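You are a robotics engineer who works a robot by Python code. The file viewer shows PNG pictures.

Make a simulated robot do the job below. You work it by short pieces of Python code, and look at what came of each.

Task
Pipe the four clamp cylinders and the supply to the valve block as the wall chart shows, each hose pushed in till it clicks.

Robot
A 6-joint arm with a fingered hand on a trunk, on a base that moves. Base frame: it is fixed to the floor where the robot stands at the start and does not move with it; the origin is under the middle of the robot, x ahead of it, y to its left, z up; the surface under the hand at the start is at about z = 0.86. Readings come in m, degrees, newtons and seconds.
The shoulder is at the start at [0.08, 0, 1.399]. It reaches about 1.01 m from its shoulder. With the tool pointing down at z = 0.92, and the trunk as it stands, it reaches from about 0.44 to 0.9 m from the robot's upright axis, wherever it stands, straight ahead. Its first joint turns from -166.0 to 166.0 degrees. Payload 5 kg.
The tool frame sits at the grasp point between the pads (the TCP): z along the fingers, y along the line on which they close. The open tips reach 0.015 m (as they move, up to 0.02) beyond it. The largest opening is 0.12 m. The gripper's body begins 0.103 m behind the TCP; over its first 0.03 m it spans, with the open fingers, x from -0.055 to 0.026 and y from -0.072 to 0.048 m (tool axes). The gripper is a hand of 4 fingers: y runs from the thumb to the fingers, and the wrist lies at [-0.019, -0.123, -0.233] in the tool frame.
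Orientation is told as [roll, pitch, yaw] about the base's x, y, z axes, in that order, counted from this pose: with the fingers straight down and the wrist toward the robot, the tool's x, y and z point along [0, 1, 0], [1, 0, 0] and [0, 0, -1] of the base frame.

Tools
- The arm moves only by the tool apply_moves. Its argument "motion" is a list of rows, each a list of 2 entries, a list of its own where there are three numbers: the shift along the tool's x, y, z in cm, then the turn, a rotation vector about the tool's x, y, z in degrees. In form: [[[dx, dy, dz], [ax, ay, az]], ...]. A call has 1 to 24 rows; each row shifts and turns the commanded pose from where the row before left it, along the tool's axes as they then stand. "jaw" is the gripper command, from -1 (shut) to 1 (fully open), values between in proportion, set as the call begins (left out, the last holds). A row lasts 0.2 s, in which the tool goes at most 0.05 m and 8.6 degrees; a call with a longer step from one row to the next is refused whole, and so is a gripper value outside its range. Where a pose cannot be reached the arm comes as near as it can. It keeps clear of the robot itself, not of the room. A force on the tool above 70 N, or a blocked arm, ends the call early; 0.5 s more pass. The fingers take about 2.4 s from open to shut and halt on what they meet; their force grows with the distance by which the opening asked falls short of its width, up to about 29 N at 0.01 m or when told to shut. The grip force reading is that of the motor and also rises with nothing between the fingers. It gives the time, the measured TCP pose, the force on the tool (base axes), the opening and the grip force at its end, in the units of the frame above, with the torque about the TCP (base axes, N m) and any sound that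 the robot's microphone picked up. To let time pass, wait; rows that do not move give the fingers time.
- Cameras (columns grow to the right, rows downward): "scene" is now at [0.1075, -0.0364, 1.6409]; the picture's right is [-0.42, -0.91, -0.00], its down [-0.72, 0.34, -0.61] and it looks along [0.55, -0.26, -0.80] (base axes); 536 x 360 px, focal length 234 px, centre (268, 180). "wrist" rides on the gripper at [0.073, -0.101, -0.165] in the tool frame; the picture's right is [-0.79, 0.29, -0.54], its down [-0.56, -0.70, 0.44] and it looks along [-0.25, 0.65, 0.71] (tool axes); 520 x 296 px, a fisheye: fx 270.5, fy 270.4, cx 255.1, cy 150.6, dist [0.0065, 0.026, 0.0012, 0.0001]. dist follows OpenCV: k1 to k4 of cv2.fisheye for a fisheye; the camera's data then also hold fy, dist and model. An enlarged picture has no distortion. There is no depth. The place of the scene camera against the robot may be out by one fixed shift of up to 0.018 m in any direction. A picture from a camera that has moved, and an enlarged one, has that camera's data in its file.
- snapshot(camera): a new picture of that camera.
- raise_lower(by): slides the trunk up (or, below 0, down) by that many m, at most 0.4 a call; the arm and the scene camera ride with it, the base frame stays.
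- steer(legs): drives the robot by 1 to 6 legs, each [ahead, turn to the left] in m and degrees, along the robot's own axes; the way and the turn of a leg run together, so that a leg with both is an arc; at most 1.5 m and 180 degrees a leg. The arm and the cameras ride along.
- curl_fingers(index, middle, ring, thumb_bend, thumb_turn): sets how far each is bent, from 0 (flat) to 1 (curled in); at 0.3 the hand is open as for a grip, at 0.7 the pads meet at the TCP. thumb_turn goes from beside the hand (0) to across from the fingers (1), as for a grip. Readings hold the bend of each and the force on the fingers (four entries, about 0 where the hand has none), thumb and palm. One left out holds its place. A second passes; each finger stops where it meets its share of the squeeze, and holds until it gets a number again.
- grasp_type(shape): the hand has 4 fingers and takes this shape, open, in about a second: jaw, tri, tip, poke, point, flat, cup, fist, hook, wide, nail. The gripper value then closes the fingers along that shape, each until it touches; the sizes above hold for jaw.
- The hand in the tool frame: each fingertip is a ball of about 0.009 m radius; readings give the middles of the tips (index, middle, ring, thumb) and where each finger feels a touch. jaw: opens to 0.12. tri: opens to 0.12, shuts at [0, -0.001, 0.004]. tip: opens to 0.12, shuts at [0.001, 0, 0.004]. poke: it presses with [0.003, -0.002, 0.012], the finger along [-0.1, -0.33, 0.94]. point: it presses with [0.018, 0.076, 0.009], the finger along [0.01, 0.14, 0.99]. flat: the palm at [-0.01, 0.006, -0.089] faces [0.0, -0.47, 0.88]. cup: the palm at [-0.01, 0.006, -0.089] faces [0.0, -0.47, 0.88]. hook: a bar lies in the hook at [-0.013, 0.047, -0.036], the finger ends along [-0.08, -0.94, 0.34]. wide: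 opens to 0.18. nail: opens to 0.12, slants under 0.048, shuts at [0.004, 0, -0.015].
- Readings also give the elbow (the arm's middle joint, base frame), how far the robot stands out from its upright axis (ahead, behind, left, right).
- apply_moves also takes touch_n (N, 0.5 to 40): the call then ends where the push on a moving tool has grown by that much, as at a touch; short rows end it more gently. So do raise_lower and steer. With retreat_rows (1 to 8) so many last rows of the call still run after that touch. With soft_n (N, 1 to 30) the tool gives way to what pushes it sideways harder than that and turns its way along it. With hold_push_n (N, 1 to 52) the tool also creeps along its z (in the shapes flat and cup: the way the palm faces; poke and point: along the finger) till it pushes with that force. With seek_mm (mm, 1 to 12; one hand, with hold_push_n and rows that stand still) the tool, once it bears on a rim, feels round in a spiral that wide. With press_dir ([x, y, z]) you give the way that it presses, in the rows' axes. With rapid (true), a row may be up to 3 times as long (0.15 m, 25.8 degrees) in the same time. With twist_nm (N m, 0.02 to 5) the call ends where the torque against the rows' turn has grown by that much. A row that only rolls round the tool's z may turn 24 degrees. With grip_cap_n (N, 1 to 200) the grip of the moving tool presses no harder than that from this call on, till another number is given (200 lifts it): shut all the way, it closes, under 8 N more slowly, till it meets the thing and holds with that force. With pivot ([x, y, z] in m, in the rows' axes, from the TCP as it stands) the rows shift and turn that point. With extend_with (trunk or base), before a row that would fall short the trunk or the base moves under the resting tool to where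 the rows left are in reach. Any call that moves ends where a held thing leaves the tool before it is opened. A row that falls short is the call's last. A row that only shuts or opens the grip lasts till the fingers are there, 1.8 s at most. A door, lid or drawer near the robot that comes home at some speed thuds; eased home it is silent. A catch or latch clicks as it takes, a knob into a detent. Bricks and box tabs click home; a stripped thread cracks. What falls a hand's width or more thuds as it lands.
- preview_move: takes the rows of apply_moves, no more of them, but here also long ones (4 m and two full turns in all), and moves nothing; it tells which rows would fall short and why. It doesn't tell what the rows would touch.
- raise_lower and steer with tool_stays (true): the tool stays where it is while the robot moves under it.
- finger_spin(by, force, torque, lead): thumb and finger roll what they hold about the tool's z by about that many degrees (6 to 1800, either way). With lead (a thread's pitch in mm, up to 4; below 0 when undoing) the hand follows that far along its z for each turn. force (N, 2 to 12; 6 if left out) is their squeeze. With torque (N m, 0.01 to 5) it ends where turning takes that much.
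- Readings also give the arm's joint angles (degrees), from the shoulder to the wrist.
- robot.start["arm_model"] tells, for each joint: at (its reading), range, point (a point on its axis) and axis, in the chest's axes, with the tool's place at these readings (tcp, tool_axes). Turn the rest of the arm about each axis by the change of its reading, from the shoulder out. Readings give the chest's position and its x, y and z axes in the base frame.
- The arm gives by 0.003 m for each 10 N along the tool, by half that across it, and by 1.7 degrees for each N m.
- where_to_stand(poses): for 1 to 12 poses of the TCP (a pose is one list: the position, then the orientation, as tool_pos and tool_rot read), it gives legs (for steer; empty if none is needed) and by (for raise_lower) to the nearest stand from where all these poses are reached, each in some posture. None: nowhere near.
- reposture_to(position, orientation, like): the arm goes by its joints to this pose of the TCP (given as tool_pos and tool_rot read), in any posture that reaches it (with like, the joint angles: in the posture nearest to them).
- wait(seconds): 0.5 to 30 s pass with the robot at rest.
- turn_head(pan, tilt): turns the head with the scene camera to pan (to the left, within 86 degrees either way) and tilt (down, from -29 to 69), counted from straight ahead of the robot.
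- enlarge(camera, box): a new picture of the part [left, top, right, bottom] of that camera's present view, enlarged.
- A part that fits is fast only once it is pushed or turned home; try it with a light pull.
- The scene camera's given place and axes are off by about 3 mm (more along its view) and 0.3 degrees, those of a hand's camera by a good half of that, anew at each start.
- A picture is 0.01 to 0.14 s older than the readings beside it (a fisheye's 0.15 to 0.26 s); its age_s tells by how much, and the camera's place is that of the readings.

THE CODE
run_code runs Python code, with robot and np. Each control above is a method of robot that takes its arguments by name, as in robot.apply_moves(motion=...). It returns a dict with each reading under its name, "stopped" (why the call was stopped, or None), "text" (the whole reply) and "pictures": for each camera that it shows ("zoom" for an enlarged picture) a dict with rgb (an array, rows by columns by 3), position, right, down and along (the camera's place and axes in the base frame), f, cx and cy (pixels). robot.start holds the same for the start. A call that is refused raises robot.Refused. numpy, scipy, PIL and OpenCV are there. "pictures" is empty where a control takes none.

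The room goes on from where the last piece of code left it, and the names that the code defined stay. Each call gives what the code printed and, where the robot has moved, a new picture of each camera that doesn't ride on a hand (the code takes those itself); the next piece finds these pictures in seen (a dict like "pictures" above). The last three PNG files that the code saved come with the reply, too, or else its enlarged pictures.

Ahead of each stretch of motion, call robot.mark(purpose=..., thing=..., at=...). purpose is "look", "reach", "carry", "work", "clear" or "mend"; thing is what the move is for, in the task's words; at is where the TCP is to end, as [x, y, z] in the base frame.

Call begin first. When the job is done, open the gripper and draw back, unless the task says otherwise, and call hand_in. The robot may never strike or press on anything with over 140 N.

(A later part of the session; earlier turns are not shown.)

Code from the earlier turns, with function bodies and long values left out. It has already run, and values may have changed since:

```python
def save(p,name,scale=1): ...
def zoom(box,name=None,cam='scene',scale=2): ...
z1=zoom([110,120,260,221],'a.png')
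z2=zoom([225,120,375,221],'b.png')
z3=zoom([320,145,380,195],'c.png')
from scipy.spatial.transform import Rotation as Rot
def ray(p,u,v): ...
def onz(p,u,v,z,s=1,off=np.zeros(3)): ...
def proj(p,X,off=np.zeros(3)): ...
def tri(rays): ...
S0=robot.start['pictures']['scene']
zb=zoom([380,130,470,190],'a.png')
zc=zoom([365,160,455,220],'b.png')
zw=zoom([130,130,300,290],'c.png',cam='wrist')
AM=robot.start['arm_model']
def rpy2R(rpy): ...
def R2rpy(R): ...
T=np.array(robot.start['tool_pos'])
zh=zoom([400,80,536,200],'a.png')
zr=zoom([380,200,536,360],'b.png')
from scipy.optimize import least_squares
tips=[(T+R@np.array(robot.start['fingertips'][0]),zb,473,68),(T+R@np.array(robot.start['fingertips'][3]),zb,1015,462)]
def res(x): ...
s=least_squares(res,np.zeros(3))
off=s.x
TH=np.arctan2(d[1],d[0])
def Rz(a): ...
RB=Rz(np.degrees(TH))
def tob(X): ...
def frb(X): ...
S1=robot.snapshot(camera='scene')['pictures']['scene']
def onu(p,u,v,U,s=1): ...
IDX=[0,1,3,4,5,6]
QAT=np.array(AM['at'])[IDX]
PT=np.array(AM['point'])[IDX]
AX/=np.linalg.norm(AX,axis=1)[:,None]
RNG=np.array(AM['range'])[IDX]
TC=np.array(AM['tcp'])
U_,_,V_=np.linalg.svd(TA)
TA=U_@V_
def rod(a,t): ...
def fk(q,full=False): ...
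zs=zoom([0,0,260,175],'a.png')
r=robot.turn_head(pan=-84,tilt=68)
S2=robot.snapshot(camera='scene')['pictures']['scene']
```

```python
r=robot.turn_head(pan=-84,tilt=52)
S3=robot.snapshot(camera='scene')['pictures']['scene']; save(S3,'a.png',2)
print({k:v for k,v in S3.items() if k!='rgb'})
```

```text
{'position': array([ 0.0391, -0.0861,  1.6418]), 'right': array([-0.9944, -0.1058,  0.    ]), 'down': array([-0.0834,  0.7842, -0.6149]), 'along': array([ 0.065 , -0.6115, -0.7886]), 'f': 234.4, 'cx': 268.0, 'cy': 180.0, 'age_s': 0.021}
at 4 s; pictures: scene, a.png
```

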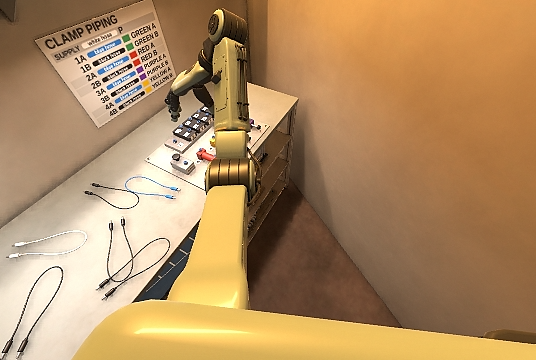

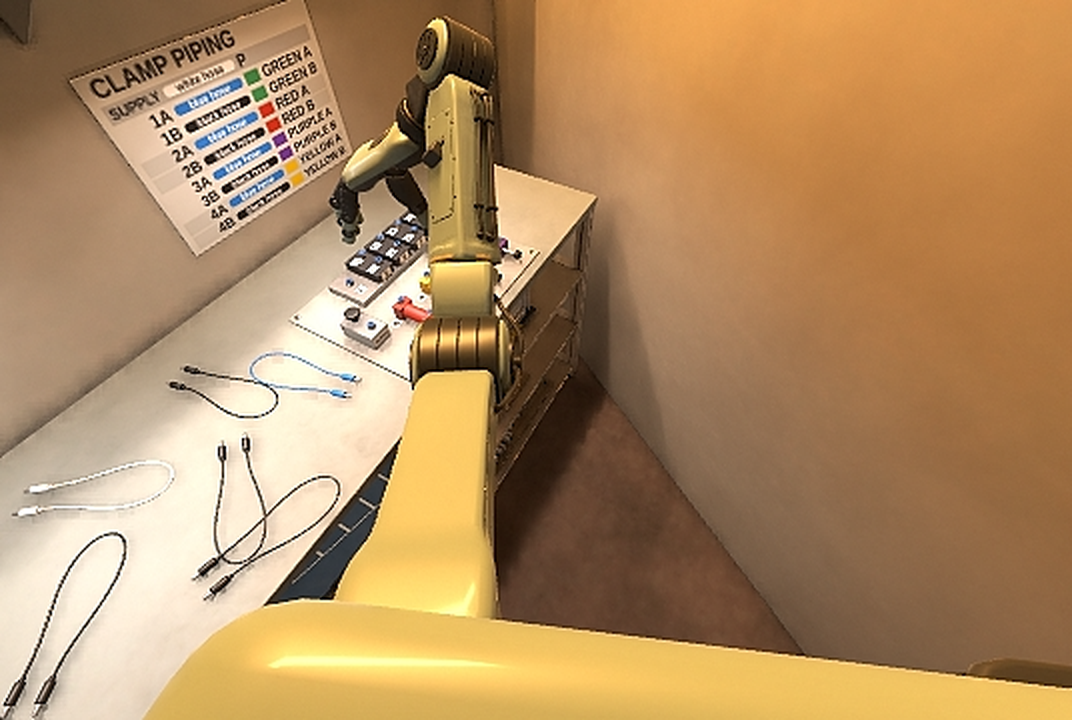

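```python
PORT={}
for k,(p,u,v,z) in {'P':(zb,133,214,0.912),'1B':(zb,340,133,0.937),'2B':(zb,517,128,0.937),'3B':(zb,694,124,0.937),'4B':(zb,869,119,0.937),
  '1A':(zb,397,230,0.937),'2A':(zb,578,225,0.937),'3A':(zb,759,221,0.937),'4A':(zb,940,216,0.937),
  'rA':(zb,320,509,0.928),'yA':(zb,595,501,0.928),'gA':(zb,869,494,0.928),'rB':(zc,601,349,0.928),'yB':(zc,888,341,0.928),'S':(zb,51,501,0.93)}.items():
    PORT[k]=tob(onz(p,u,v,z,2,off)); print(k,PORT[k])
PORT['pA']=2*PORT['gA']-PORT['yA']; PORT['gB']=2*PORT['yB']-PORT['rB']; PORT['pB']=2*PORT['gB']-PORT['yB']
def ik(p,R,q0,it=60):
    q=np.array(q0,float)
    for _ in range(it):
        pp,RR,pts,axs=fk(q,True)
        e=np.r_[p-pp,0.25*Rot.from_matrix(R@RR.T).as_rotvec()]
        if np.linalg.norm(e)<2e-5: break
        J=np.vstack([np.cross(axs,pp-pts).T,0.25*axs.T])
        dq=J.T@np.linalg.solve(J@J.T+1e-5*np.eye(6),e)
        m=np.abs(dq).max()
        if m>0.4: dq*=0.4/m
        q=q+np.degrees(dq)
    return q,np.linalg.norm(e)
_,R00,pts0,_=fk(np.zeros(6),True); p00=fk(np.zeros(6))[0]
WR=R00.T@(pts0[4]-p00); print('wrist in tool',WR)
def ik_all(p,R):
    # analytic, chest frame
    w=p+R@WR-np.array([0.0799,0,0]); out=[]
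    L1=np.hypot(0.4072,0.0386); L2=np.hypot(0.3399,0.0387); a1=np.arctan2(0.0386,0.4072); a2=np.arctan2(0.0387,0.3399)
    D=np.linalg.norm(w)
    c=(D*D-L1*L1-L2*L2)/(2*L1*L2)
    if abs(c)>1: return out
    for sg in (1,-1):
        b=sg*np.arccos(c)
        q1=-np.arctan2(w[1],w[0]); r=np.hypot(w[0],w[1])
        el=np.arctan2(r,-w[2]); up=el-np.arctan2(L2*np.sin(b),L1+L2*np.cos(b))
        q2=up-a1; q3=b+a1+a2
        Ra=Rot.from_euler('z',-q1).as_matrix()@Rot.from_euler('y',-(q2+q3)).as_matrix()
        M=Ra.T@R@R00.T
        a,bb,cc=Rot.from_matrix(M).as_euler('ZYZ')
        for (x,y,z) in ((a,bb,cc),(a+np.pi,-bb,cc+np.pi)):
            q=np.degrees([q1,q2,q3,-x,-y,-z]); q=(q+180)%360-180
            out.append(q)
    return out
def margin(q): return float(np.min(np.minimum(q-RNG[:,0],RNG[:,1]-q)))
print(ik_all(TC,TA),QAT)
D=np.array([0,0,-1.])
def hv(a): return np.array([np.cos(np.radians(a)),np.sin(np.radians(a)),0])
def Rpick(phi,a):   # option B; pin azimuth phi (bench)
    p=hv(phi); s,c=np.sin(np.radians(a)),np.cos(np.radians(a))
    z=s*p+c*D; x=-c*p+s*D; return np.column_stack([x,np.cross(z,x),z])
def Rins(psi,a):
    h=hv(psi); s,c=np.sin(np.radians(a)),np.cos(np.radians(a))
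    z=c*h+s*D; x=-c*D+s*h; return np.column_stack([x,np.cross(z,x),z])
def chk(st,p,R):
    u,v,hd,zc_=st; Rc=Rz(hd); pc=Rc.T@(np.array(p)-np.array([u,v,zc_])); sol=ik_all(pc,Rc.T@R)
    sol=[q for q in sol if margin(q)>0]
    return sorted(sol,key=lambda q:-margin(q))
for st in [(0.16,-0.42,0,1.35),(0.125,-0.46,-90,1.3)]:
    print(st)
    for k in ['P','1B','4B','1A','4A','rA','pA','rB','pB','S']:
        print(k,[(psi,int(margin(s[0])) if (s:=chk(st,PORT[k]+[0,0,0.02],Rins(psi,50))) else None) for psi in (-90,-45,0,30,60,90,120)])
```

```text
P [ 0.8216 -0.5628  0.912 ]
1B [ 0.8349 -0.6327  0.937 ]
2B [ 0.8351 -0.6976  0.937 ]
3B [ 0.8347 -0.7625  0.937 ]
4B [ 0.8349 -0.8271  0.937 ]
1A [ 0.7859 -0.633   0.937 ]
2A [ 0.7859 -0.6974  0.937 ]
3A [ 0.7855 -0.7618  0.937 ]
4A [ 0.7855 -0.8265  0.937 ]
rA [ 0.6699 -0.5632  0.928 ]
yA [ 0.6698 -0.6546  0.928 ]
gA [ 0.6693 -0.7458  0.928 ]
rB [ 0.591  -0.5637  0.928 ]
yB [ 0.5906 -0.6539  0.928 ]
S [ 0.675  -0.4752  0.93  ]
wrist in tool [-0.0194 -0.1229 -0.2331]
[array([  81.029 ,   63.2339,   64.8972,   40.8862, -114.796 ,  -58.8737]), array([  81.029 ,   63.2339,   64.8972, -139.1138,  114.796 ,  121.1263]), array([ 81.029 , 111.1344, -41.0759,  39.5759, -68.8571, -95.4314]), array([  81.029 ,  111.1344,  -41.0759, -140.4241,   68.8571,   84.5686])] [  81.04   63.26   64.77   40.85 -114.72  -58.95]
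(0.16, -0.42, 0, 1.35)
P [(-90, 0), (-45, 3), (0, 33), (30, 31), (60, 38), (90, 23), (120, 10)]
1B [(-90, None), (-45, 7), (0, 35), (30, 35), (60, 34), (90, 21), (120, 13)]
4B [(-90, None), (-45, 24), (0, 46), (30, 47), (60, 37), (90, None), (120, None)]
1A [(-90, None), (-45, 5), (0, 28), (30, 28), (60, 30), (90, 16), (120, 3)]
4A [(-90, 4), (-45, 21), (0, 43), (30, 42), (60, 31), (90, 23), (120, None)]
rA [(-90, None), (-45, None), (0, 10), (30, 9), (60, 19), (90, 8), (120, None)]
pA [(-90, None), (-45, 21), (0, 30), (30, 35), (60, 21), (90, 8), (120, None)]
rB [(-90, None), (-45, None), (0, 1), (30, 1), (60, 12), (90, 1), (120, None)]
pB [(-90, None), (-45, 22), (0, 22), (30, 29), (60, 14), (90, 0), (120, None)]
S [(-90, None), (-45, None), (0, 12), (30, 6), (60, 12), (90, 13), (120, None)]
(0.125, -0.46, -90, 1.3)
P [(-90, None), (-45, 4), (0, 26), (30, 40), (60, 42), (90, 32), (120, 24)]
1B [(-90, None), (-45, 6), (0, 28), (30, 39), (60, 39), (90, 30), (120, None)]
4B [(-90, None), (-45, 18), (0, 39), (30, 46), (60, 41), (90, None), (120, None)]
1A [(-90, None), (-45, 0), (0, 25), (30, 36), (60, 34), (90, 25), (120, 15)]
4A [(-90, None), (-45, 13), (0, 36), (30, 41), (60, 35), (90, 26), (120, None)]
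rA [(-90, None), (-45, None), (0, 15), (30, 16), (60, 21), (90, 18), (120, 4)]
pA [(-90, None), (-45, 8), (0, 29), (30, 32), (60, 25), (90, 12), (120, 6)]
rB [(-90, None), (-45, None), (0, 11), (30, 4), (60, 9), (90, 12), (120, None)]
pB [(-90, None), (-45, 6), (0, 17), (30, 22), (60, 18), (90, 4), (120, None)]
S [(-90, None), (-45, None), (0, 10), (30, 19), (60, 19), (90, 22), (120, 9)]
at 4 s; pictures: none, as the robot has not moved
```

```python
ZT=0.865
def plug(p,tip,boot,s=2):
    a=tob(onz(p,*tip,ZT+0.0075,s,off)); b=tob(onz(p,*boot,ZT+0.0075,s,off)); d=a-b
    return b+d*0.42,np.degrees(np.arctan2(d[1],d[0])),np.linalg.norm(d)
PL={'b1a':plug(z1,(812,100),(747,112)),'b1b':plug(z1,(825,138),(760,151)),'b2a':plug(z1,(471,235),(408,269)),'b2b':plug(z1,(506,270),(441,305)),
'b3a':plug(z1,(437,617),(372,583)),'b3b':plug(z1,(384,678),(318,641)),'k1a':plug(z1,(638,465),(711,429)),'k1b':plug(z1,(668,514),(742,477)),
'wa':plug(z2,(153,94),(196,128)),'wb':plug(z2,(107,122),(151,157)),'k2a':plug(z2,(538,94),(562,138)),'k2b':plug(z2,(594,83),(619,127)),
'k3a':plug(z2,(522,324),(484,373)),'k3b':plug(z2,(581,353),(546,404)),'k4a':plug(z2,(223,556),(303,567)),'k4b':plug(z2,(207,618),(289,629)),
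'b4a':plug(z3,(528,667),(450,537)),'b4b':plug(z3,(659,630),(577,503))}
for k,(c,phi,L) in PL.items():
    s=''
    for v in np.arange(-0.5,0.61,0.1):
        best=-1
        for zc_ in (1.15,1.25,1.35,1.45):
            so=chk((0.115,v,-90,zc_),c,Rpick(phi,48))
            if so: best=max(best,margin(so[0]))
        s+='%4s'%(int(best) if best>=0 else '.')
    print(k,c[:2],'%5.0f %.3f'%(phi,L),s)
def hoselen(p,pts):
    X=np.array([tob(onz(p,u,v,ZT+0.002,2,off)) for u,v in pts]); 
    from scipy.interpolate import splprep,splev
    t,_=splprep(X[:,:2].T,s=0); Y=np.array(splev(np.linspace(0,1,300),t)).T
    return np.linalg.norm(np.diff(Y,axis=0),axis=1).sum()
print('b4',hoselen(z3,[(450,537),(390,460),(300,358),(215,245),(178,130),(205,72),(270,56),(360,92),(440,185),(485,300),(520,410),(577,503)]))
print('w',hoselen(z2,[(151,157),(185,198),(235,265),(290,308),(345,319),(385,295),(380,252),(335,208),(260,172),(196,128)]))
print('k1',hoselen(z1,[(711,429),(790,382),(880,322),(960,297),(1015,315),(1015,358),(950,407),(850,441),(742,477)]))
print('b2',hoselen(z1,[(408,269),(320,316),(220,362),(140,418),(118,460),(160,485),(240,457),(330,393),(390,343),(441,305)]))
print('k3',hoselen(z2,[(484,373),(430,428),(350,495),(308,570),(318,622),(370,635),(440,595),(490,510),(515,450),(546,404)]))
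zz=zoom([255,185,305,218],'a.png'); zz=zoom([115,170,155,197],'b.png') if False else None
for P_ in [(0.95,-0.8,0.9),(1.05,0.0,0.9),(0.9,-1.15,0.9)]:
    print(robot.where_to_stand(poses=[list(frb(P_))+list(R2rpy(RB@Rpick(-45,0)))]))
```

```text
b1a [0.9766 0.2043]   -76 0.044    .   .   .   .   .   .   .  26  42  46  44  32
b1b [0.9386 0.1923]   -76 0.043    .   .   .   .   .   .  33  45  51  54  54  51
b2a [0.8483 0.4038]   -50 0.043    .   .   .   .   .   .  35  42  51  60  65  66
b2b [0.8174 0.3767]   -51 0.044    .   .   .   .   .  29  35  43  52  62  70  68
b3a [0.5972 0.3695]  -120 0.045    .   .   .   .   .   .   .   .  10  13  21  30
b3b [0.5619 0.3892]  -121 0.046    .   .   .   .   .   .   .   .   5   9  16  26
k1a [0.6941 0.2321]   122 0.045    .   .   .   .   .   .   .   .   .   .   .   .
k1b [0.6595 0.2108]   122 0.045    .   .   .   .   .   .   .   .   .   .   .   .
wa [0.9644 0.054 ]    40 0.045    .   .   .   .   .   .   .   .   .   .   .   .
wb [0.9377 0.0838]    41 0.046    .   .   .   .   .   .   .   .   .   .   .   .
k2a [ 0.9493 -0.1961]    14 0.045   13  39  41  36  32   .   .   .   .   .   .   .
k2b [ 0.9586 -0.2355]    13 0.045   20  37  40  35   .   .   .   .   .   .   .   .
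k3a [ 0.7483 -0.1397]   -36 0.046   28  36  45  56  59  59  64  52  49  42  38   .
k3b [ 0.724  -0.1729]   -34 0.046   29  38  48  56  54  57  58  47  45  38  32   .
k4a [0.6052 0.0011]    79 0.044   23  19  20   9   1   .   .   .   .   .   .   .
k4b [0.5668 0.0098]    79 0.044   24  24  17   7   .   .   .   .   .   .   .   .
b4a [ 0.6537 -0.3363]  -166 0.046    .   .   .   .   1  10   9  13   .   .   .   .
b4b [ 0.6645 -0.3754]  -166 0.046    .   .   .   1   7   4  16   .   .   .   .   .
b4 0.4230131486919025
w 0.4373547722585698
k1 0.4274221586393095
b2 0.43025420548619775
k3 0.43439806173534584
{'stopped': None, 'text': 'legs: None\nby: None', 'legs': None, 'by': None, 'pictures': {}}
{'stopped': None, 'text': 'legs: None\nby: None', 'legs': None, 'by': None, 'pictures': {}}
{'stopped': None, 'text': 'legs: None\nby: None', 'legs': None, 'by': None, 'pictures': {}}
at 4 s; pictures: scene, a.png
```

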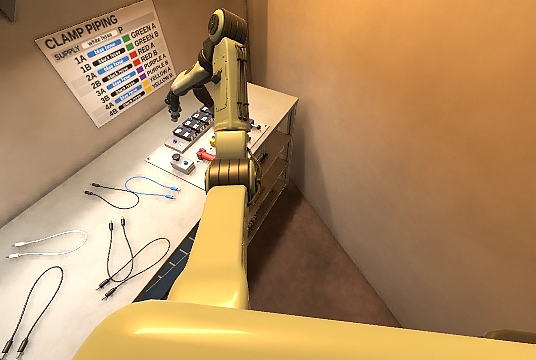

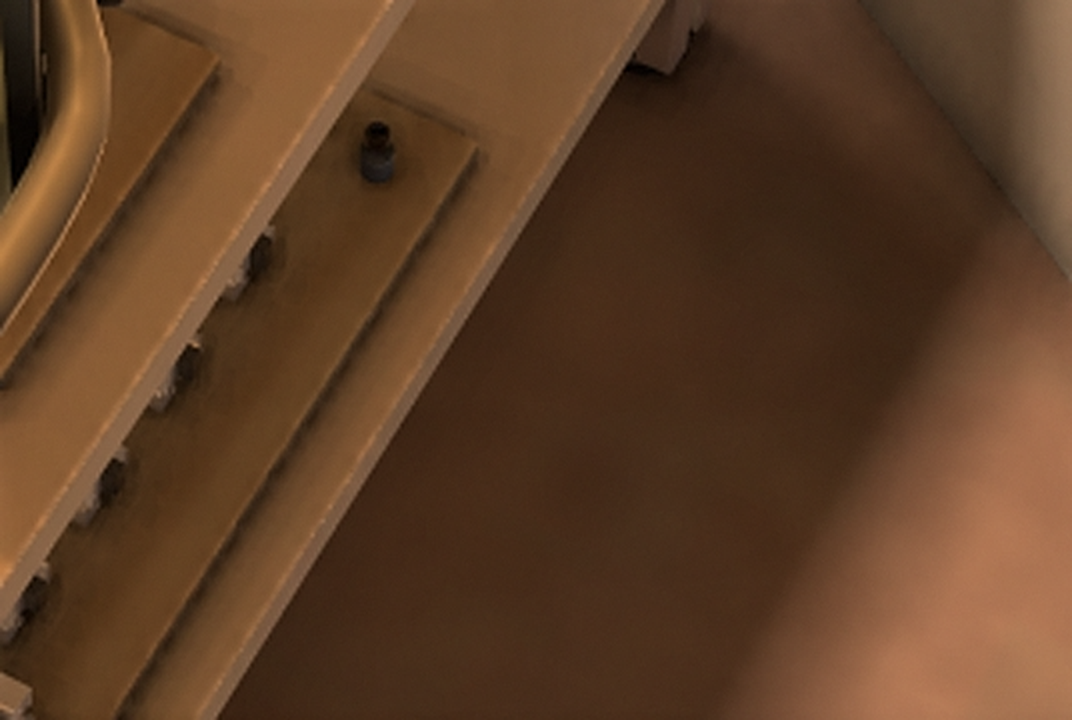

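```python
def stand_after(legs,st=(0.0013,0.0002,-0.2)):
    x,y,h=st
    for a,t in legs:
        if abs(t)<1e-6: x+=a*np.cos(np.radians(h)); y+=a*np.sin(np.radians(h))
        else:
            r=a/np.radians(t); x+=r*(np.sin(np.radians(h+t))-np.sin(np.radians(h))); y-=r*(np.cos(np.radians(h+t))-np.cos(np.radians(h))); h+=t
    b=tob([x,y,0]); return np.round([b[0],b[1],h-np.degrees(TH)],3)
for P_ in [(0.9,0,0.9),(0.95,0,0.9),(1.0,0,0.9),(1.03,0,0.9),(1.06,0,0.9),(1.09,0,0.9),(1.12,0,0.9),(0.8,-0.6,0.9),(0.8,-0.8,0.9),(0.8,-0.9,0.9),(0.8,-1.0,0.9),(0.7,-1.1,0.9),(0.9,-0.8,0.9)]:
    w=robot.where_to_stand(poses=[list(map(float,frb(P_)))+list(map(float,R2rpy(RB@Rpick(-90,0))))])
    print(P_,w['legs'],w['by'],stand_after(w['legs']) if w['legs'] is not None else None)
```

```text
(0.9, 0, 0.9) [[0.0, -26.6], [0.1677, 0.0], [0.0, 26.6]] 0.0 [ 0.168 -0.011 22.575]
(0.95, 0, 0.9) [[0.0, -26.6], [0.1677, 0.0], [0.0, 26.6]] -0.2 [ 0.168 -0.011 22.575]
(1.0, 0, 0.9) [[0.0, -26.6], [0.1677, 0.0], [0.0, 26.6]] -0.2 [ 0.168 -0.011 22.575]
(1.03, 0, 0.9) [[0.0, -26.6], [0.1677, 0.0], [0.0, 26.6]] -0.2 [ 0.168 -0.011 22.575]
(1.06, 0, 0.9) [[0.0, -26.6], [0.1677, 0.0], [0.0, 26.6]] -0.2 [ 0.168 -0.011 22.575]
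(1.09, 0, 0.9) None None None
(1.12, 0, 0.9) None None None
(0.8, -0.6, 0.9) [[0.0, -90.0], [0.375, 0.0], [0.0, 90.0]] -0.1 [ 0.145 -0.346 22.575]
(0.8, -0.8, 0.9) [[0.0, 81.9], [-0.5303, 0.0], [0.0, -81.9]] -0.1 [ 0.134 -0.513 22.575]
(0.8, -0.9, 0.9) [[0.0, 82.9], [-0.6047, 0.0], [0.0, -82.9]] -0.1 [ 0.162 -0.582 22.575]
(0.8, -1.0, 0.9) [[0.0, 82.9], [-0.6047, 0.0], [0.0, -112.9]] -0.2 [ 0.162 -0.582 -7.425]
(0.7, -1.1, 0.9) [[0.0, 82.9], [-0.6047, 0.0], [0.0, -112.9]] -0.2 [ 0.162 -0.582 -7.425]
(0.9, -0.8, 0.9) [[0.0, 82.9], [-0.6047, 0.0], [0.0, -82.9]] -0.2 [ 0.162 -0.582 22.575]
at 4 s; pictures: scene
```

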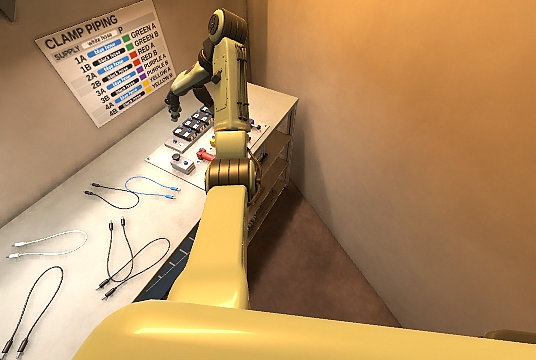

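```python
from scipy.spatial.transform import Slerp
from scipy.interpolate import PchipInterpolator
LAST=dict(r)
def upd(r):
    global LAST
    if 'tool_pos' in r: LAST=r
    return r
def pose(r=None):
    r=r or LAST; return tob(r['tool_pos']),RB.T@rpy2R(r['tool_rot'])
def stance(r=None):
    r=r or LAST; c=tob(r['chest position']); ax=np.array(r['chest axes']); return (c[0],c[1],np.degrees(np.arctan2(ax[0][1],ax[0][0])-TH),c[2])
def joints(r=None): return np.array((r or LAST)['joint angles'])[IDX]
def brief(r):
    p,R=pose(r); print('t %.1f'%r['time_s'],'p',p,'F',np.round(tob(r['ft_force']),1),'open',r['opening'],'grip',r['gripper_force'],'q',joints(r),'stop:',r['stopped'], [ (k,r[k]) for k in r if k not in robot.start and k!='pictures'])
def dense(wps,start=None,rc=0.04):
    # waypoints (p,R) -> dense path with rounded corners
    W=[start or pose()]+[(np.array(p,float),R) for p,R in wps]
    L=[max(np.linalg.norm(b[0]-a[0]),np.degrees(Rot.from_matrix(a[1].T@b[1]).magnitude())*0.05/8.6,1e-5) for a,b in zip(W,W[1:])]
    s=np.r_[0,np.cumsum(L)]; n=max(int(s[-1]/0.001),20); ss=np.linspace(0,s[-1],n)
    P=np.array([np.interp(ss,s,[w[0][i] for w in W]) for i in range(3)]).T
    Q=Slerp(s,Rot.from_matrix([w[1] for w in W]))(ss).as_quat()
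    for i in range(1,n):
        if Q[i]@Q[i-1]<0: Q[i]*=-1
    if len(W)>2 and rc>0:
        k=int(rc/(ss[1]-ss[0])); P2=P.copy(); Q2=Q.copy()
        for i in range(n):
            w=min(k,i//2,(n-1-i)//2); P2[i]=P[i-w:i+w+1].mean(0); Q2[i]=Q[i-w:i+w+1].mean(0)
        P,Q=P2,Q2/np.linalg.norm(Q2,axis=1)[:,None]
    return P,Rot.from_quat(Q)
def sample(P,Rr,speed=0.8,nmin=1,ease=True):
    d=np.maximum(np.linalg.norm(np.diff(P,axis=0),axis=1)/0.05,np.degrees((Rr[:-1].inv()*Rr[1:]).magnitude())/8.6)+1e-9
    s=np.r_[0,np.cumsum(d)]; n=max(nmin,1)
    while True:
        w=np.ones(n)
        if ease and n>=3: w=np.minimum(1,np.minimum(np.arange(n)+0.7,n-np.arange(n)-0.5)/2.0)
        w=w/w.sum()*s[-1]
        if w.max()<=speed: break
        n+=1
    t=np.minimum(np.cumsum(w),s[-1])
    Ps=np.array([np.interp(t,s,P[:,i]) for i in range(3)]).T
    return list(zip(Ps,Slerp(s,Rr)(t).as_matrix()))
def torows(seq,start=None):
    p,R=start or pose(); rows=[]
    for p2,R2 in seq:
        rows.append([[float(x) for x in R.T@(p2-p)*100],[float(x) for x in Rot.from_matrix(R.T@R2).as_rotvec(degrees=True)]]); p,R=p2,R2
    return rows
def simq(seq,st=None,q=None,verbose=False):
    st=st or stance(); q=joints() if q is None else q; Rc=Rz(st[2]); c=np.array([st[0],st[1],st[3]]); out=[]
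    mm=1e9; me=0; md=0; ez=9; wz=0
    for p,R in seq:
        q2,e=ik(Rc.T@(p-c),Rc.T@R,q); md=max(md,np.abs(q2-q).max()); q=q2; mm=min(mm,margin(q)); me=max(me,e)
        pts=fk(q,True)[2]@Rc.T+c; ez=min(ez,pts[2][2]); wz=max(wz,pts[4][2])
        if verbose: print(np.round(p,3),np.round(q),round(e,4))
    return dict(n=len(seq),margin=round(mm,1),err=round(me,4),step=round(md,1),elbowz=round(ez,3),wristz=round(wz,3),q=np.round(q,1))
def plan(wps,speed=0.8,rc=0.04,start=None,nmin=1,ease=True):
    return sample(*dense(wps,start,rc),speed=speed,nmin=nmin,ease=ease)
def run(seq,quiet=False,**kw):
    rows=torows(seq)
    k=int(np.ceil(len(rows)/24)); n=int(np.ceil(len(rows)/k))
    for i in range(0,len(rows),n):
        r=upd(robot.apply_moves(motion=rows[i:i+n],**kw))
        if r['stopped']: break
    if not quiet:
        brief(r); p,R=pose(); print('  err mm',np.round((p-seq[-1][0])*1000,1),'deg %.2f'%np.degrees(Rot.from_matrix(R.T@seq[-1][1]).magnitude()))
    return r
def go(wps,speed=0.8,rc=0.04,nmin=1,ease=True,force=False,**kw):
    seq=plan(wps,speed,rc,nmin=nmin,ease=ease); s=simq(seq)
    if not force and (s['margin']<-0.5 or s['err']>0.003 or s['elbowz']<0.96): raise RuntimeError(str(s))
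    return run(seq,**kw)
def mark(purpose,thing,at): robot.mark(purpose=purpose,thing=thing,at=[float(x) for x in frb(at)])
def J(op): return float(np.clip(op/0.06-1,-1,1))
print(pose(),stance())
for nm in ('b4a','b4b'):
    c,phi,_=PL[nm]
    for st in [(0.14,0.058,22.6),(0.14,0.058,-90),(0.14,-0.05,-20)]:
        print(nm,st,[(z,np.round(s[0]) if (s:=chk(st+(z,),c,Rpick(phi,50))) else None) for z in (1.2,1.3,1.35,1.4)])
```

```text
(array([ 0.5334, -0.476 ,  1.1958]), array([[-0.3871,  0.922 , -0.0007],
       [ 0.922 ,  0.3871,  0.0016],
       [ 0.0017,  0.    , -1.    ]])) (np.float64(0.0001844068801728856), np.float64(7.742158965626461e-05), np.float64(22.77466676351671), np.float64(1.398))
b4a (0.14, 0.058, 22.6) [(1.2, array([  48.,   43.,   72.,  -64., -108.,    8.])), (1.3, array([  48.,   40.,   61.,  -60., -101.,   21.])), (1.35, array([ 48.,  40.,  53., -59., -97.,  28.])), (1.4, array([ 48.,  42.,  41., -58., -92.,  37.]))]
b4a (0.14, 0.058, -90) [(1.2, None), (1.3, array([ -76.,   47.,   48.,  -59., -108.,   32.])), (1.35, array([ -76.,   48.,   36.,  123.,  103., -139.])), (1.4, None)]
b4a (0.14, -0.05, -20) [(1.2, None), (1.3, None), (1.35, array([ -10.,   30.,   70.,  -60., -114.,   29.])), (1.4, array([ -10.,   30.,   61.,  122.,  109., -143.]))]
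b4b (0.14, 0.058, 22.6) [(1.2, array([  50.,   47.,   64.,  -62., -104.,   10.])), (1.3, array([ 50.,  45.,  52., -60., -96.,  23.])), (1.35, array([ 50.,  46.,  41., -59., -92.,  31.])), (1.4, array([ 50.,  53.,  18., -60., -83.,  45.]))]
b4b (0.14, 0.058, -90) [(1.2, array([ -74.,   52.,   54.,  -62., -111.,   20.])), (1.3, array([ -74.,   52.,   38.,  -58., -102.,   35.])), (1.35, None), (1.4, None)]
b4b (0.14, -0.05, -20) [(1.2, None), (1.3, array([  -7.,   34.,   72.,  117.,  113., -158.])), (1.35, array([  -7.,   33.,   65.,  120.,  109., -151.])), (1.4, array([  -7.,   34.,   55.,  -58., -105.,   37.]))]
at 4 s; pictures: none, as the robot has not moved
```

```python
mark('reach','blue hose',PL['b4a'][0])
r=upd(robot.steer(legs=[[0.15,0]])); print(r['text'])
r=upd(robot.grasp_type(shape='tip')); print(r['text'])
def snap(cam='scene',name=None,scale=2):
    p=robot.snapshot(camera=cam)['pictures'][cam]
    if name: save(p,name,scale)
    return p
def look(X,half,name=None,cam='scene',scale=2,pic=None):
    p=pic or snap(cam); c=proj(p,frb(X),off if cam=='scene' else np.zeros(3)); H,W=p['rgb'].shape[:2]
    hw=half; hh=half*(360/536 if cam=='scene' else 1)
    x0=np.clip(c[0]-hw,0,W-2*hw); y0=np.clip(c[1]-hh,0,H-2*hh)
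    return zoom([x0,y0,x0+2*hw,y0+2*hh],name,cam,scale)
p,R=pose()
zh2=look(p+[0,0,0.07],70,'a.png')
W1=snap('wrist','b.png')
print(stance())
```

```text
time_s: 6.0
tool_pos: [0.456, -0.6456, 1.1948]
tool_rot: [0.1, 0.1, 0.0]
ft_force: [0.4, 1.2, 1.0]
wrist_torque: [0.0, 0.03, 0.01]
opening: 0.1197
gripper_force: 0.1
shape: jaw
bend: [0.3, 0.3, 0.3, 0.3, 0.97]
finger forces: [0.0, 0.0, 0.0, 0.0, 0.0, 0.0]
fingertips: [[0.0081, 0.0675, 0.0046], [-0.0141, 0.0689, 0.0049], [-0.036, 0.0699, 0.0006], [-0.0002, -0.069, 0.0024]]
joint angles: [81.0, 63.3, 0.0, 64.8, 40.8, -114.7, -58.9]
elbow: [0.2866, -0.376, 1.252]
trunk travel left (down, up): [-0.678, 0.162]
robot x, y, heading: [0.15, -0.0035, -0.0]
stands out: [0.401, 0.296, 0.338, 0.721]
chest position: [0.1492, -0.0007, 1.3993]
chest axes: [[1.0, 0.0002, -0.0015], [-0.0002, 1.0, 0.0003], [0.0015, -0.0003, 1.0]]
head pan, tilt: [-83.9, 52.0]
time_s: 6.9
tool_pos: [0.4535, -0.6454, 1.1951]
tool_rot: [0.1, 0.0, 0.0]
ft_force: [0.0, 0.5, 0.6]
wrist_torque: [0.01, 0.0, 0.01]
opening: 0.1159
gripper_force: 0.1
shape: tip
bend: [0.32, 0.9, 0.94, 0.3, 0.97]
finger forces: [0.1, 0.0, 0.0, 0.0, 0.0, 0.1]
fingertips: [[0.001, 0.0632, 0.0049], [-0.0121, -0.0024, -0.0498], [-0.0332, -0.0077, -0.0631], [0.0002, -0.0702, 0.0021]]
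joint angles: [81.1, 63.3, 0.0, 64.8, 40.9, -114.7, -58.9]
elbow: [0.2866, -0.3755, 1.2535]
trunk travel left (down, up): [-0.678, 0.162]
robot x, y, heading: [0.1498, -0.0035, -0.0]
stands out: [0.383, 0.296, 0.338, 0.721]
chest position: [0.1468, -0.0003, 1.3984]
chest axes: [[1.0, 0.0, 0.0], [0.0, 1.0, 0.0002], [0.0, -0.0002, 1.0]]
head pan, tilt: [-83.9, 52.0]
(np.float64(0.13547078243138244), np.float64(0.0565508364874389), np.float64(22.77466676351671), np.float64(1.3984))
at 7 s; pictures: scene, a.png, b.png
```

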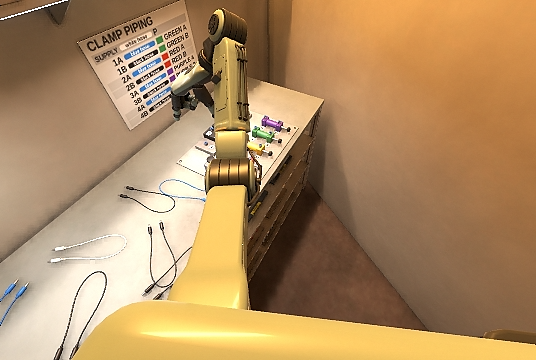

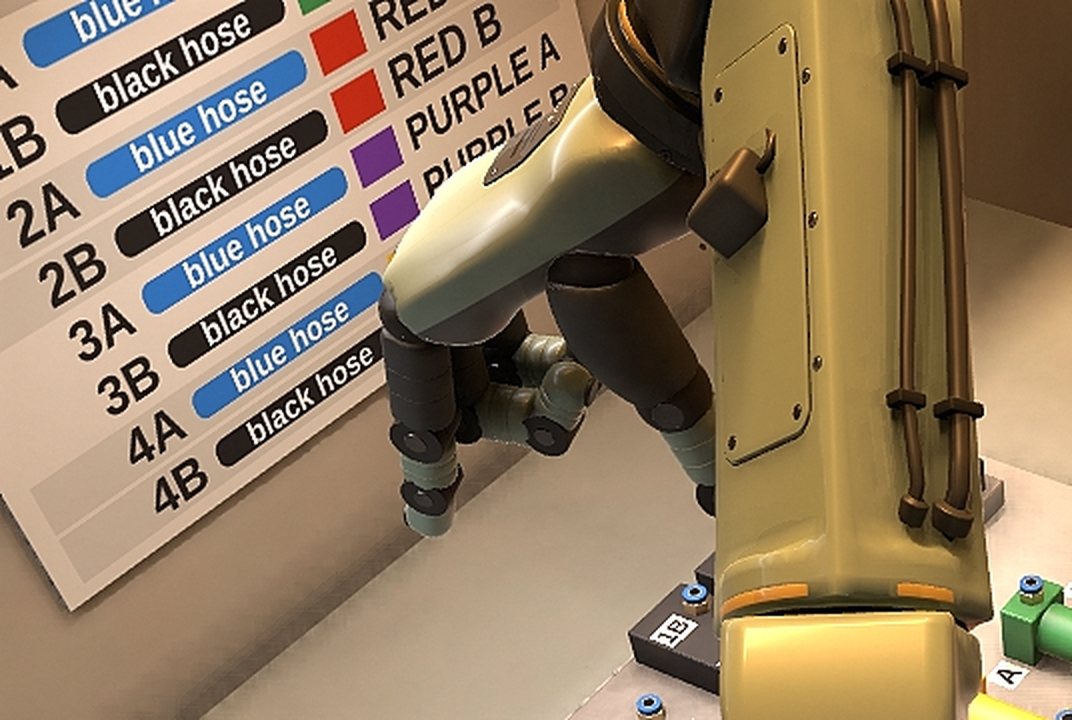

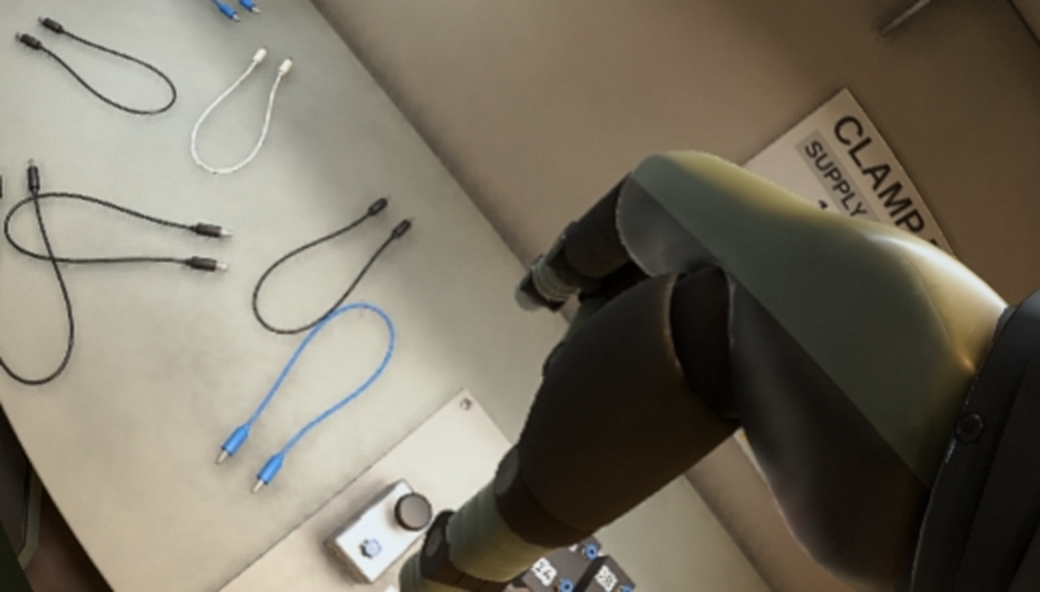

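```python
zw2=zoom([100,176,220,296],'a.png',cam='wrist')
zg=zoom([232,105,312,159],'b.png')
zk=zoom([150,120,230,174],'c.png')
```

```text
at 7 s; pictures: a.png, b.png, c.png
```

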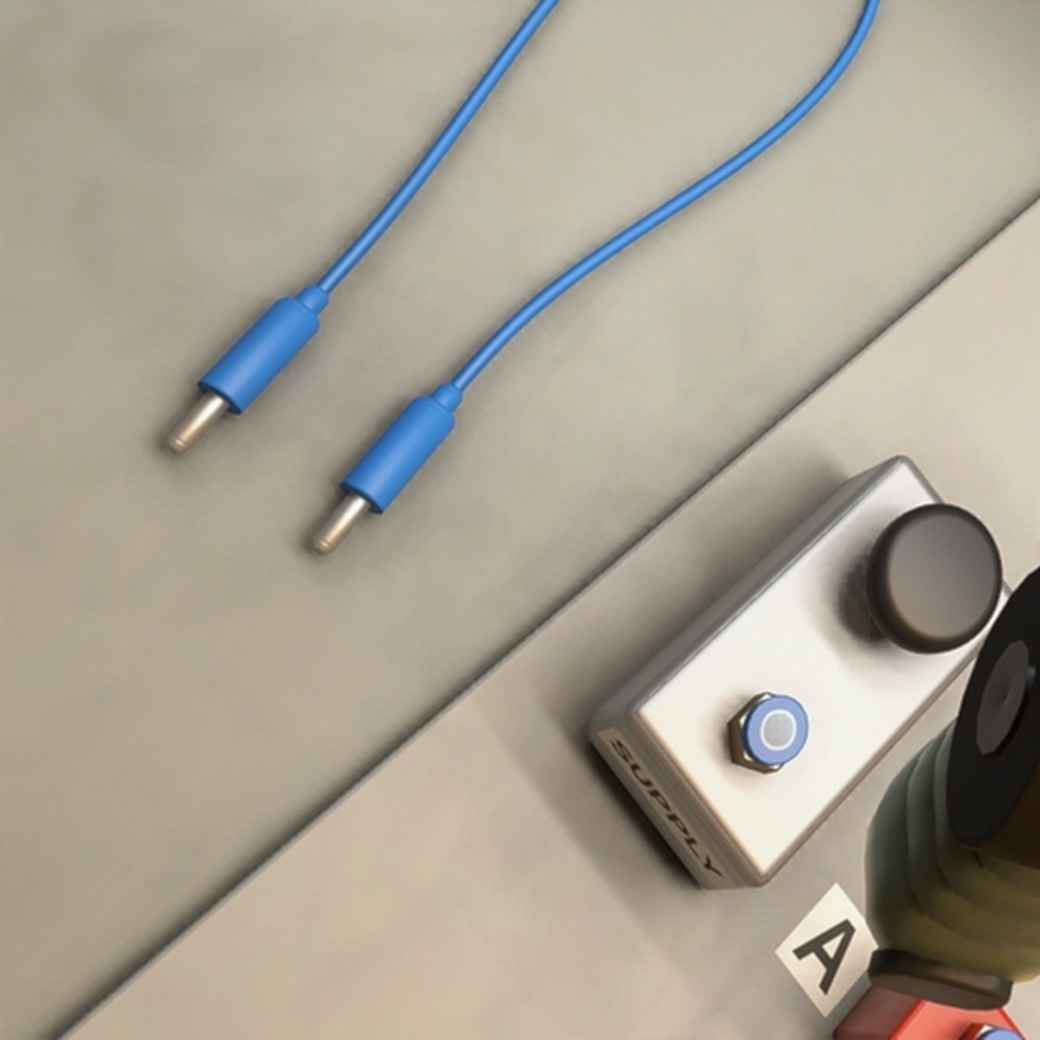

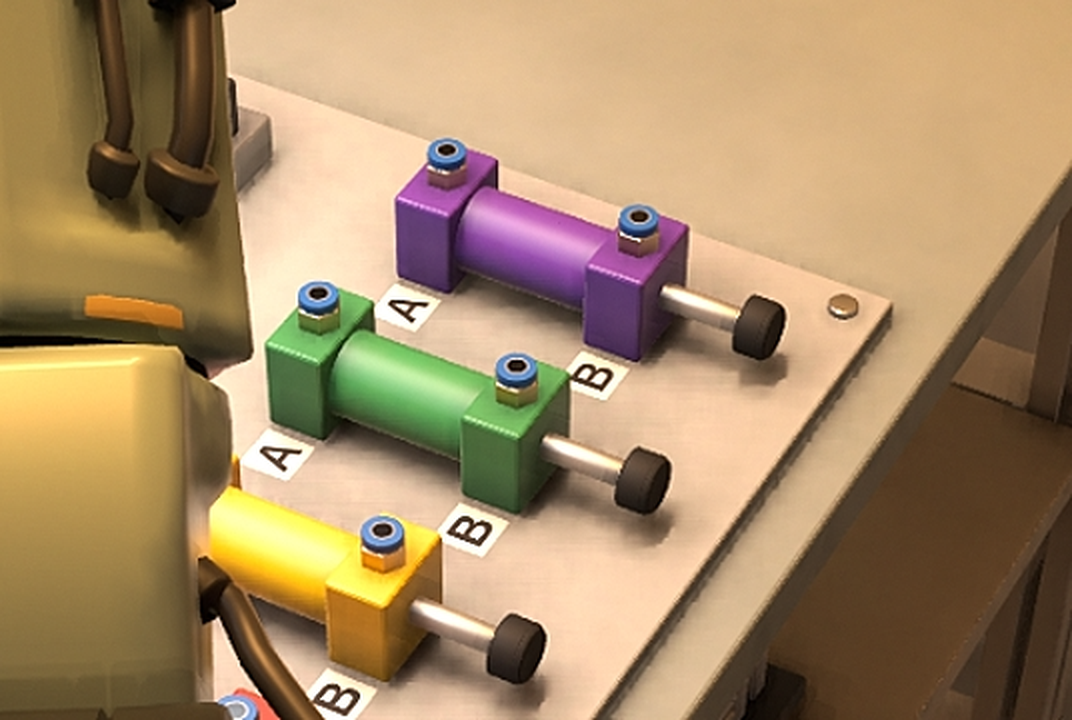

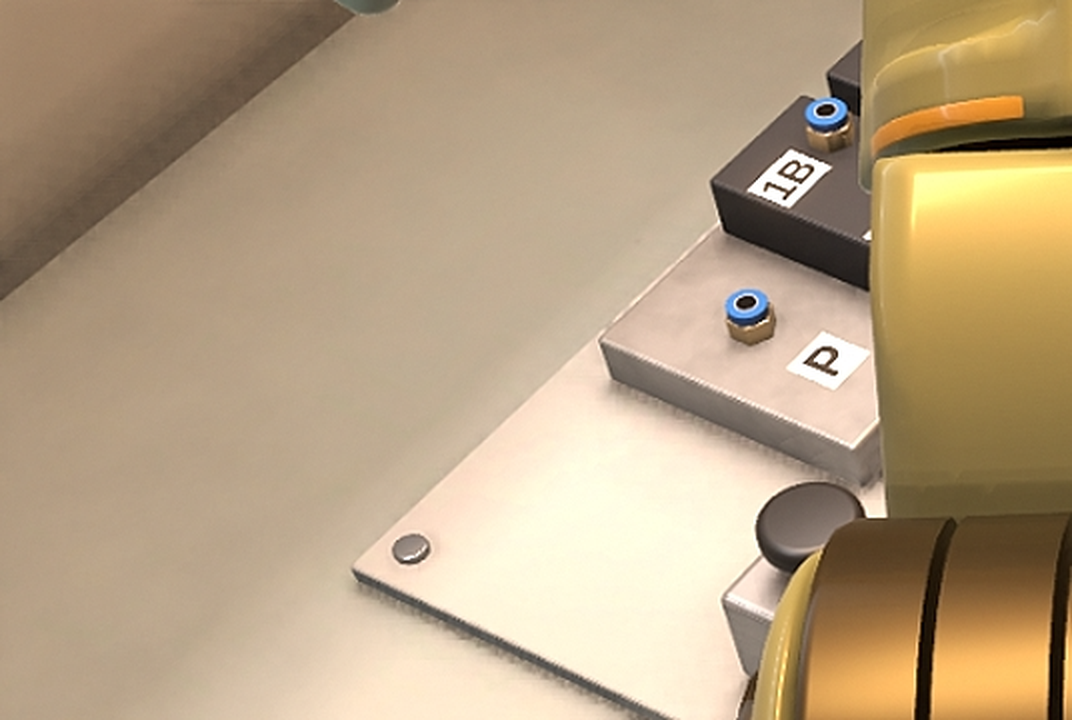

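```python
OBS=[]
def tag(p,cam,hd=None):
    p['cam']=cam; p['hd']=(stance()[2]+np.degrees(TH)) if hd is None else hd; return p
for p_ in (S0,S1,S3,z1,z2,z3,zb,zc,zh,zr,zs,zh2,zg,zk): tag(p_,'scene',0.0)
for p_ in (zw,zw2,W1): tag(p_,'wrist',0.0)
def add(p,d,s=2):
    for k,(u,v) in d.items(): OBS.append((k,p,u/s,v/s))
add(zw,{'S':(579,429),'screwFL':(105,666),'screwBL':(768,164),'labA':(601,600),'labB':(444,755),'b4a_tip':(184,253),'b4b_tip':(273,323),'b4a_boot':(267,170),'b4b_boot':(354,236)})
add(zc,{'S':(230,144),'screwFL':(217,619),'labA':(338,245),'labB':(427,439),'rA':(500,152),'yA':(773,144),'gA':(1047,135),'rB':(601,349),'yB':(888,341)})
add(z3,{'screwBL':(652,8),'b4a_tip':(526,662),'b4b_tip':(655,626),'b4a_boot':(450,537),'b4b_boot':(577,503)})
add(zb,{'P':(133,214),'1B':(340,133),'2B':(517,128),'3B':(694,124),'4B':(869,119),'1A':(397,230),'2A':(578,225),'3A':(759,221),'4A':(940,216),'rA':(320,509),'yA':(595,501),'gA':(869,494)})
add(zw2,{'S':(778,730),'labA':(830,951),'b4a_tip':(176,446),'b4b_tip':(321,548),'b4a_boot':(324,288),'b4b_boot':(457,386)})
add(zg,{'pA':(447,151),'pB':(639,217),'gA':(318,294),'gB':(517,367),'yB':(383,531)})
add(zk,{'1B':(826,110),'P':(747,303),'screwBL':(411,548)})
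CAL=np.zeros(15)
def fixcam(p,c=None):
    c=CAL if c is None else c
    M=np.column_stack([p['right'],p['down'],p['along']]); q=dict(p)
    if p['cam']=='scene': pos=p['position']+Rz(p['hd'])@c[0:3]+M@c[3:6]; M=M@Rot.from_rotvec(c[6:9]).as_matrix()
    else: pos=p['position']+M@c[9:12]; M=M@Rot.from_rotvec(c[12:15]).as_matrix()
    q.update(position=pos,right=M[:,0],down=M[:,1],along=M[:,2]); return q
PRI=np.r_[[0.009]*3,0.002,0.002,0.004,[np.radians(0.25)]*3,0.0012,0.0012,0.002,[np.radians(0.15)]*3]
PTS={}
KNOWN=[]   # (X base, pic, u, v, sigma m)
def ba(verbose=True):
    global CAL
    names=sorted({o[0] for o in OBS}); ix={n:i for i,n in enumerate(names)}
    X0=[]
    for n in names:
        if n in PTS: X0.append(PTS[n])
        else:
            o=[o for o in OBS if o[0]==n][0]; X0.append(tob(onz(fixcam(o[1]),o[2],o[3],0.9)))
    pics={id(o[1]):o[1] for o in OBS}; pics.update({id(k[1]):k[1] for k in KNOWN})
    def f(x):
        c=x[:15]; X=x[15:].reshape(-1,3); r=list(c/PRI); fc={k:fixcam(p,c) for k,p in pics.items()}
        for n,p,u,v in OBS:
            Xb=frb(X[ix[n]]); dist=np.linalg.norm(Xb-p['position'])
            r+=list((proj(fc[id(p)],Xb)-[u,v])*dist/p['f']/np.hypot(0.0004,0.6*dist/p['f']))
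        for Xb,p,u,v,sg in KNOWN:
            r+=list((proj(fc[id(p)],Xb)-[u,v])*np.linalg.norm(Xb-p['position'])/p['f']/sg)
        for grp in (['1A','2A','3A','4A','1B','2B','3B','4B'],['rA','yA','gA','pA','rB','yB','gB','pB'],['screwFL','screwBL'],['labA','labB'],['b4a_tip','b4b_tip','b4a_boot','b4b_boot']):
            z=np.array([X[ix[n]][2] for n in grp]); r+=list((z-z.mean())/(0.0002 if grp[0][:2]!='b4' else 0.001))
        return np.array(r)
    s=least_squares(f,np.r_[CAL,np.ravel(X0)],x_scale=0.001)
    CAL=s.x[:15]; cov=np.linalg.pinv(s.jac.T@s.jac); sd=np.sqrt(np.diag(cov))
    for n in names: PTS[n]=s.x[15:].reshape(-1,3)[ix[n]]
    if verbose:
        print('cal',CAL,'rms',np.sqrt(np.mean(s.fun**2)),'max',np.abs(s.fun).max())
        for n in names: print(n,PTS[n],np.round(sd[15:].reshape(-1,3)[ix[n]]*1000,1))
    return s
for X_,p_,u_,v_ in tips: KNOWN.append((X_,p_,u_/2,v_/2,0.002))
s=ba()
```

```text
cal [-0.0049 -0.0001  0.0016  0.0002 -0.0008  0.002  -0.0012  0.0016  0.0005  0.0009  0.0007 -0.002  -0.0019  0.0032  0.0003] rms 0.42428759290762685 max 1.6162543127105489
1A [ 0.7971 -0.6426  0.9253] [10.7 10.  11.1]
1B [ 0.8472 -0.6423  0.9253] [11.1  9.9 11.1]
2A [ 0.797  -0.7086  0.9253] [10.7 11.  11.1]
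2B [ 0.8473 -0.7088  0.9253] [11.5 11.  11.1]
3A [ 0.7965 -0.7746  0.9253] [10.7 12.  11.1]
3B [ 0.8468 -0.7753  0.9253] [11.5 12.  11.1]
4A [ 0.7965 -0.841   0.9253] [10.7 13.  11.1]
4B [ 0.847  -0.8415  0.9253] [11.5 13.  11.1]
P [ 0.8227 -0.562   0.9108] [10.4  8.6 11.1]
S [ 0.6781 -0.4763  0.9249] [1.5 1.4 1.8]
b4a_boot [ 0.6736 -0.3289  0.8701] [1.5 1.4 1.9]
b4a_tip [ 0.6298 -0.3406  0.8693] [1.4 1.4 1.8]
b4b_boot [ 0.6841 -0.368   0.8707] [1.5 1.4 1.8]
b4b_tip [ 0.6401 -0.3794  0.8697] [1.4 1.3 1.8]
gA [ 0.6758 -0.7553  0.9189] [7.  9.2 8.6]
gB [ 0.5953 -0.7552  0.9189] [5.9 9.2 8.6]
labA [ 0.6724 -0.5329  0.8738] [1.5 1.5 1.8]
labB [ 0.5928 -0.5328  0.8738] [1.5 1.5 1.8]
pA [ 0.6755 -0.849   0.9189] [ 7.  10.4  8.6]
pB [ 0.5954 -0.849   0.9189] [ 6.  10.4  8.6]
rA [ 0.6761 -0.569   0.9189] [7.  7.  8.6]
rB [ 0.5958 -0.5692  0.9189] [6.1 7.  8.6]
screwBL [ 0.8779 -0.4419  0.8744] [2.1 1.6 1.9]
screwFL [ 0.5291 -0.4409  0.8745] [1.4 1.4 1.9]
yA [ 0.6759 -0.6619  0.9189] [7.1 8.1 8.6]
yB [ 0.5953 -0.6615  0.9189] [6.  8.  8.6]
at 7 s; pictures: none, as the robot has not moved
```

```python
ZT=0.8625
tip_,boot_=PTS['b4a_tip'],PTS['b4a_boot']; d=tip_-boot_; phi=np.degrees(np.arctan2(d[1],d[0])); print(phi,np.linalg.norm(d))
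c=boot_+hv(phi)*0.017; c[2]=ZT+0.0075
A=50
Rg=Rpick(phi,A)
pre=c+[0,0,0.07]
seq=plan([(pre,Rg)]); print(simq(seq,verbose=True))
print(robot.preview_move(motion=torows(seq))['text'])
```

```text
-165.0075491995282 0.0453743423871702
[ 0.668 -0.418  1.19 ] [  81.   62.   67.   39. -114.  -57.] 0.0
[ 0.667 -0.413  1.176] [  79.   58.   74.   35. -114.  -54.] 0.0
[ 0.667 -0.408  1.16 ] [  78.   54.   80.   29. -113.  -51.] 0.0
[ 0.666 -0.402  1.145] [  76.   51.   85.   23. -111.  -48.] 0.0
[ 0.665 -0.397  1.129] [  74.   48.   90.   16. -110.  -45.] 0.0
[ 0.665 -0.392  1.113] [  71.   45.   93.    9. -108.  -42.] 0.0
[ 0.664 -0.387  1.097] [  68.   42.   95.    1. -106.  -39.] 0.0
[ 0.663 -0.381  1.082] [  66.   40.   96.   -6. -104.  -35.] 0.0
[ 0.663 -0.376  1.066] [  63.   38.   96.  -13. -101.  -31.] 0.0
[ 0.662 -0.371  1.05 ] [ 60.  36.  95. -21. -99. -26.] 0.0
[ 0.661 -0.365  1.034] [ 58.  35.  93. -28. -97. -20.] 0.0
[ 0.661 -0.36   1.019] [ 55.  34.  90. -35. -96. -14.] 0.0
[ 0.66  -0.355  1.003] [ 53.  34.  85. -41. -95.  -7.] 0.0
[ 0.659 -0.349  0.987] [ 51.  34.  80. -47. -95.  -0.] 0.0
[ 0.659 -0.344  0.971] [ 49.  35.  74. -52. -96.   8.] 0.0
[ 0.658 -0.339  0.956] [ 48.  37.  66. -56. -97.  16.] 0.0
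[ 0.657 -0.335  0.944] [ 47.  39.  58. -59. -98.  23.] 0.0
[ 0.657 -0.333  0.94 ] [ 47.  40.  56. -60. -98.  25.] 0.0
{'n': 18, 'margin': 0.6, 'err': np.float64(0.0), 'step': np.float64(8.3), 'elbowz': np.float64(1.081), 'wristz': np.float64(1.425), 'q': array([ 47. ,  39.8,  55.7, -59.5, -98.2,  25.3])}
every row is in reach
fingertips at the last pose, as now bent (base frame): [[0.467, -0.624, 0.937], [0.509, -0.563, 0.982], [0.506, -0.556, 1.006], [0.486, -0.492, 0.939]]
at 7 s; pictures: scene
```

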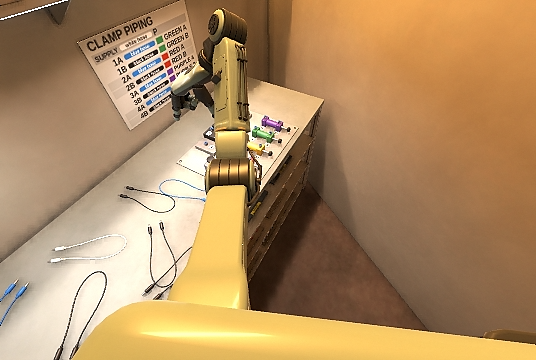

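```python
mark('reach','blue hose',c)
r=run(seq,jaw=J(0.027)); print(r['fingertips'],r['bend'],r['stands out'],stance())
def look(X,half,name=None,cam='scene',scale=2,pic=None):
    p=tag(pic or snap(cam),cam); c=proj(fixcam(p),frb(X)); H,W=p['rgb'].shape[:2]
    hw=half; hh=half*(360/536 if cam=='scene' else 1)
    x0=np.clip(c[0]-hw,0,W-2*hw); y0=np.clip(c[1]-hh,0,H-2*hh)
    return tag(zoom([round(x0),round(y0),round(x0+2*hw),round(y0+2*hh)],name,cam,scale),cam)
p,R=pose()
s1=look((p+c)/2+[0.03,0,0],45,'a.png')
w1=look((p+c)/2,75,'b.png',cam='wrist')
s2=look([0.72,-0.7,0.92],55,'c.png')
```

```text
t 10.8 p [ 0.6589 -0.332   0.9406] F [0.1 0.7 0. ] open 0.0283 grip 0.0 q [ 46.8  39.7  55.9 -59.8 -98.2  25.3] stop: None [("joints allow a turn about the tool's z of", [20.0, -100.0])]
  err mm [1.7 1.3 0.6] deg 0.35
[[0.0009, 0.0223, 0.0051], [-0.0114, -0.0043, -0.0546], [-0.033, -0.0078, -0.0658], [-0.0002, -0.0231, 0.003]] [0.61, 0.93, 0.95, 0.61, 1.0] [0.578, 0.296, 0.338, 0.622] (np.float64(0.13574739275164177), np.float64(0.056666968871923296), np.float64(22.780396341448917), np.float64(1.3984))
at 11 s; pictures: scene, a.png, b.png, c.png
```

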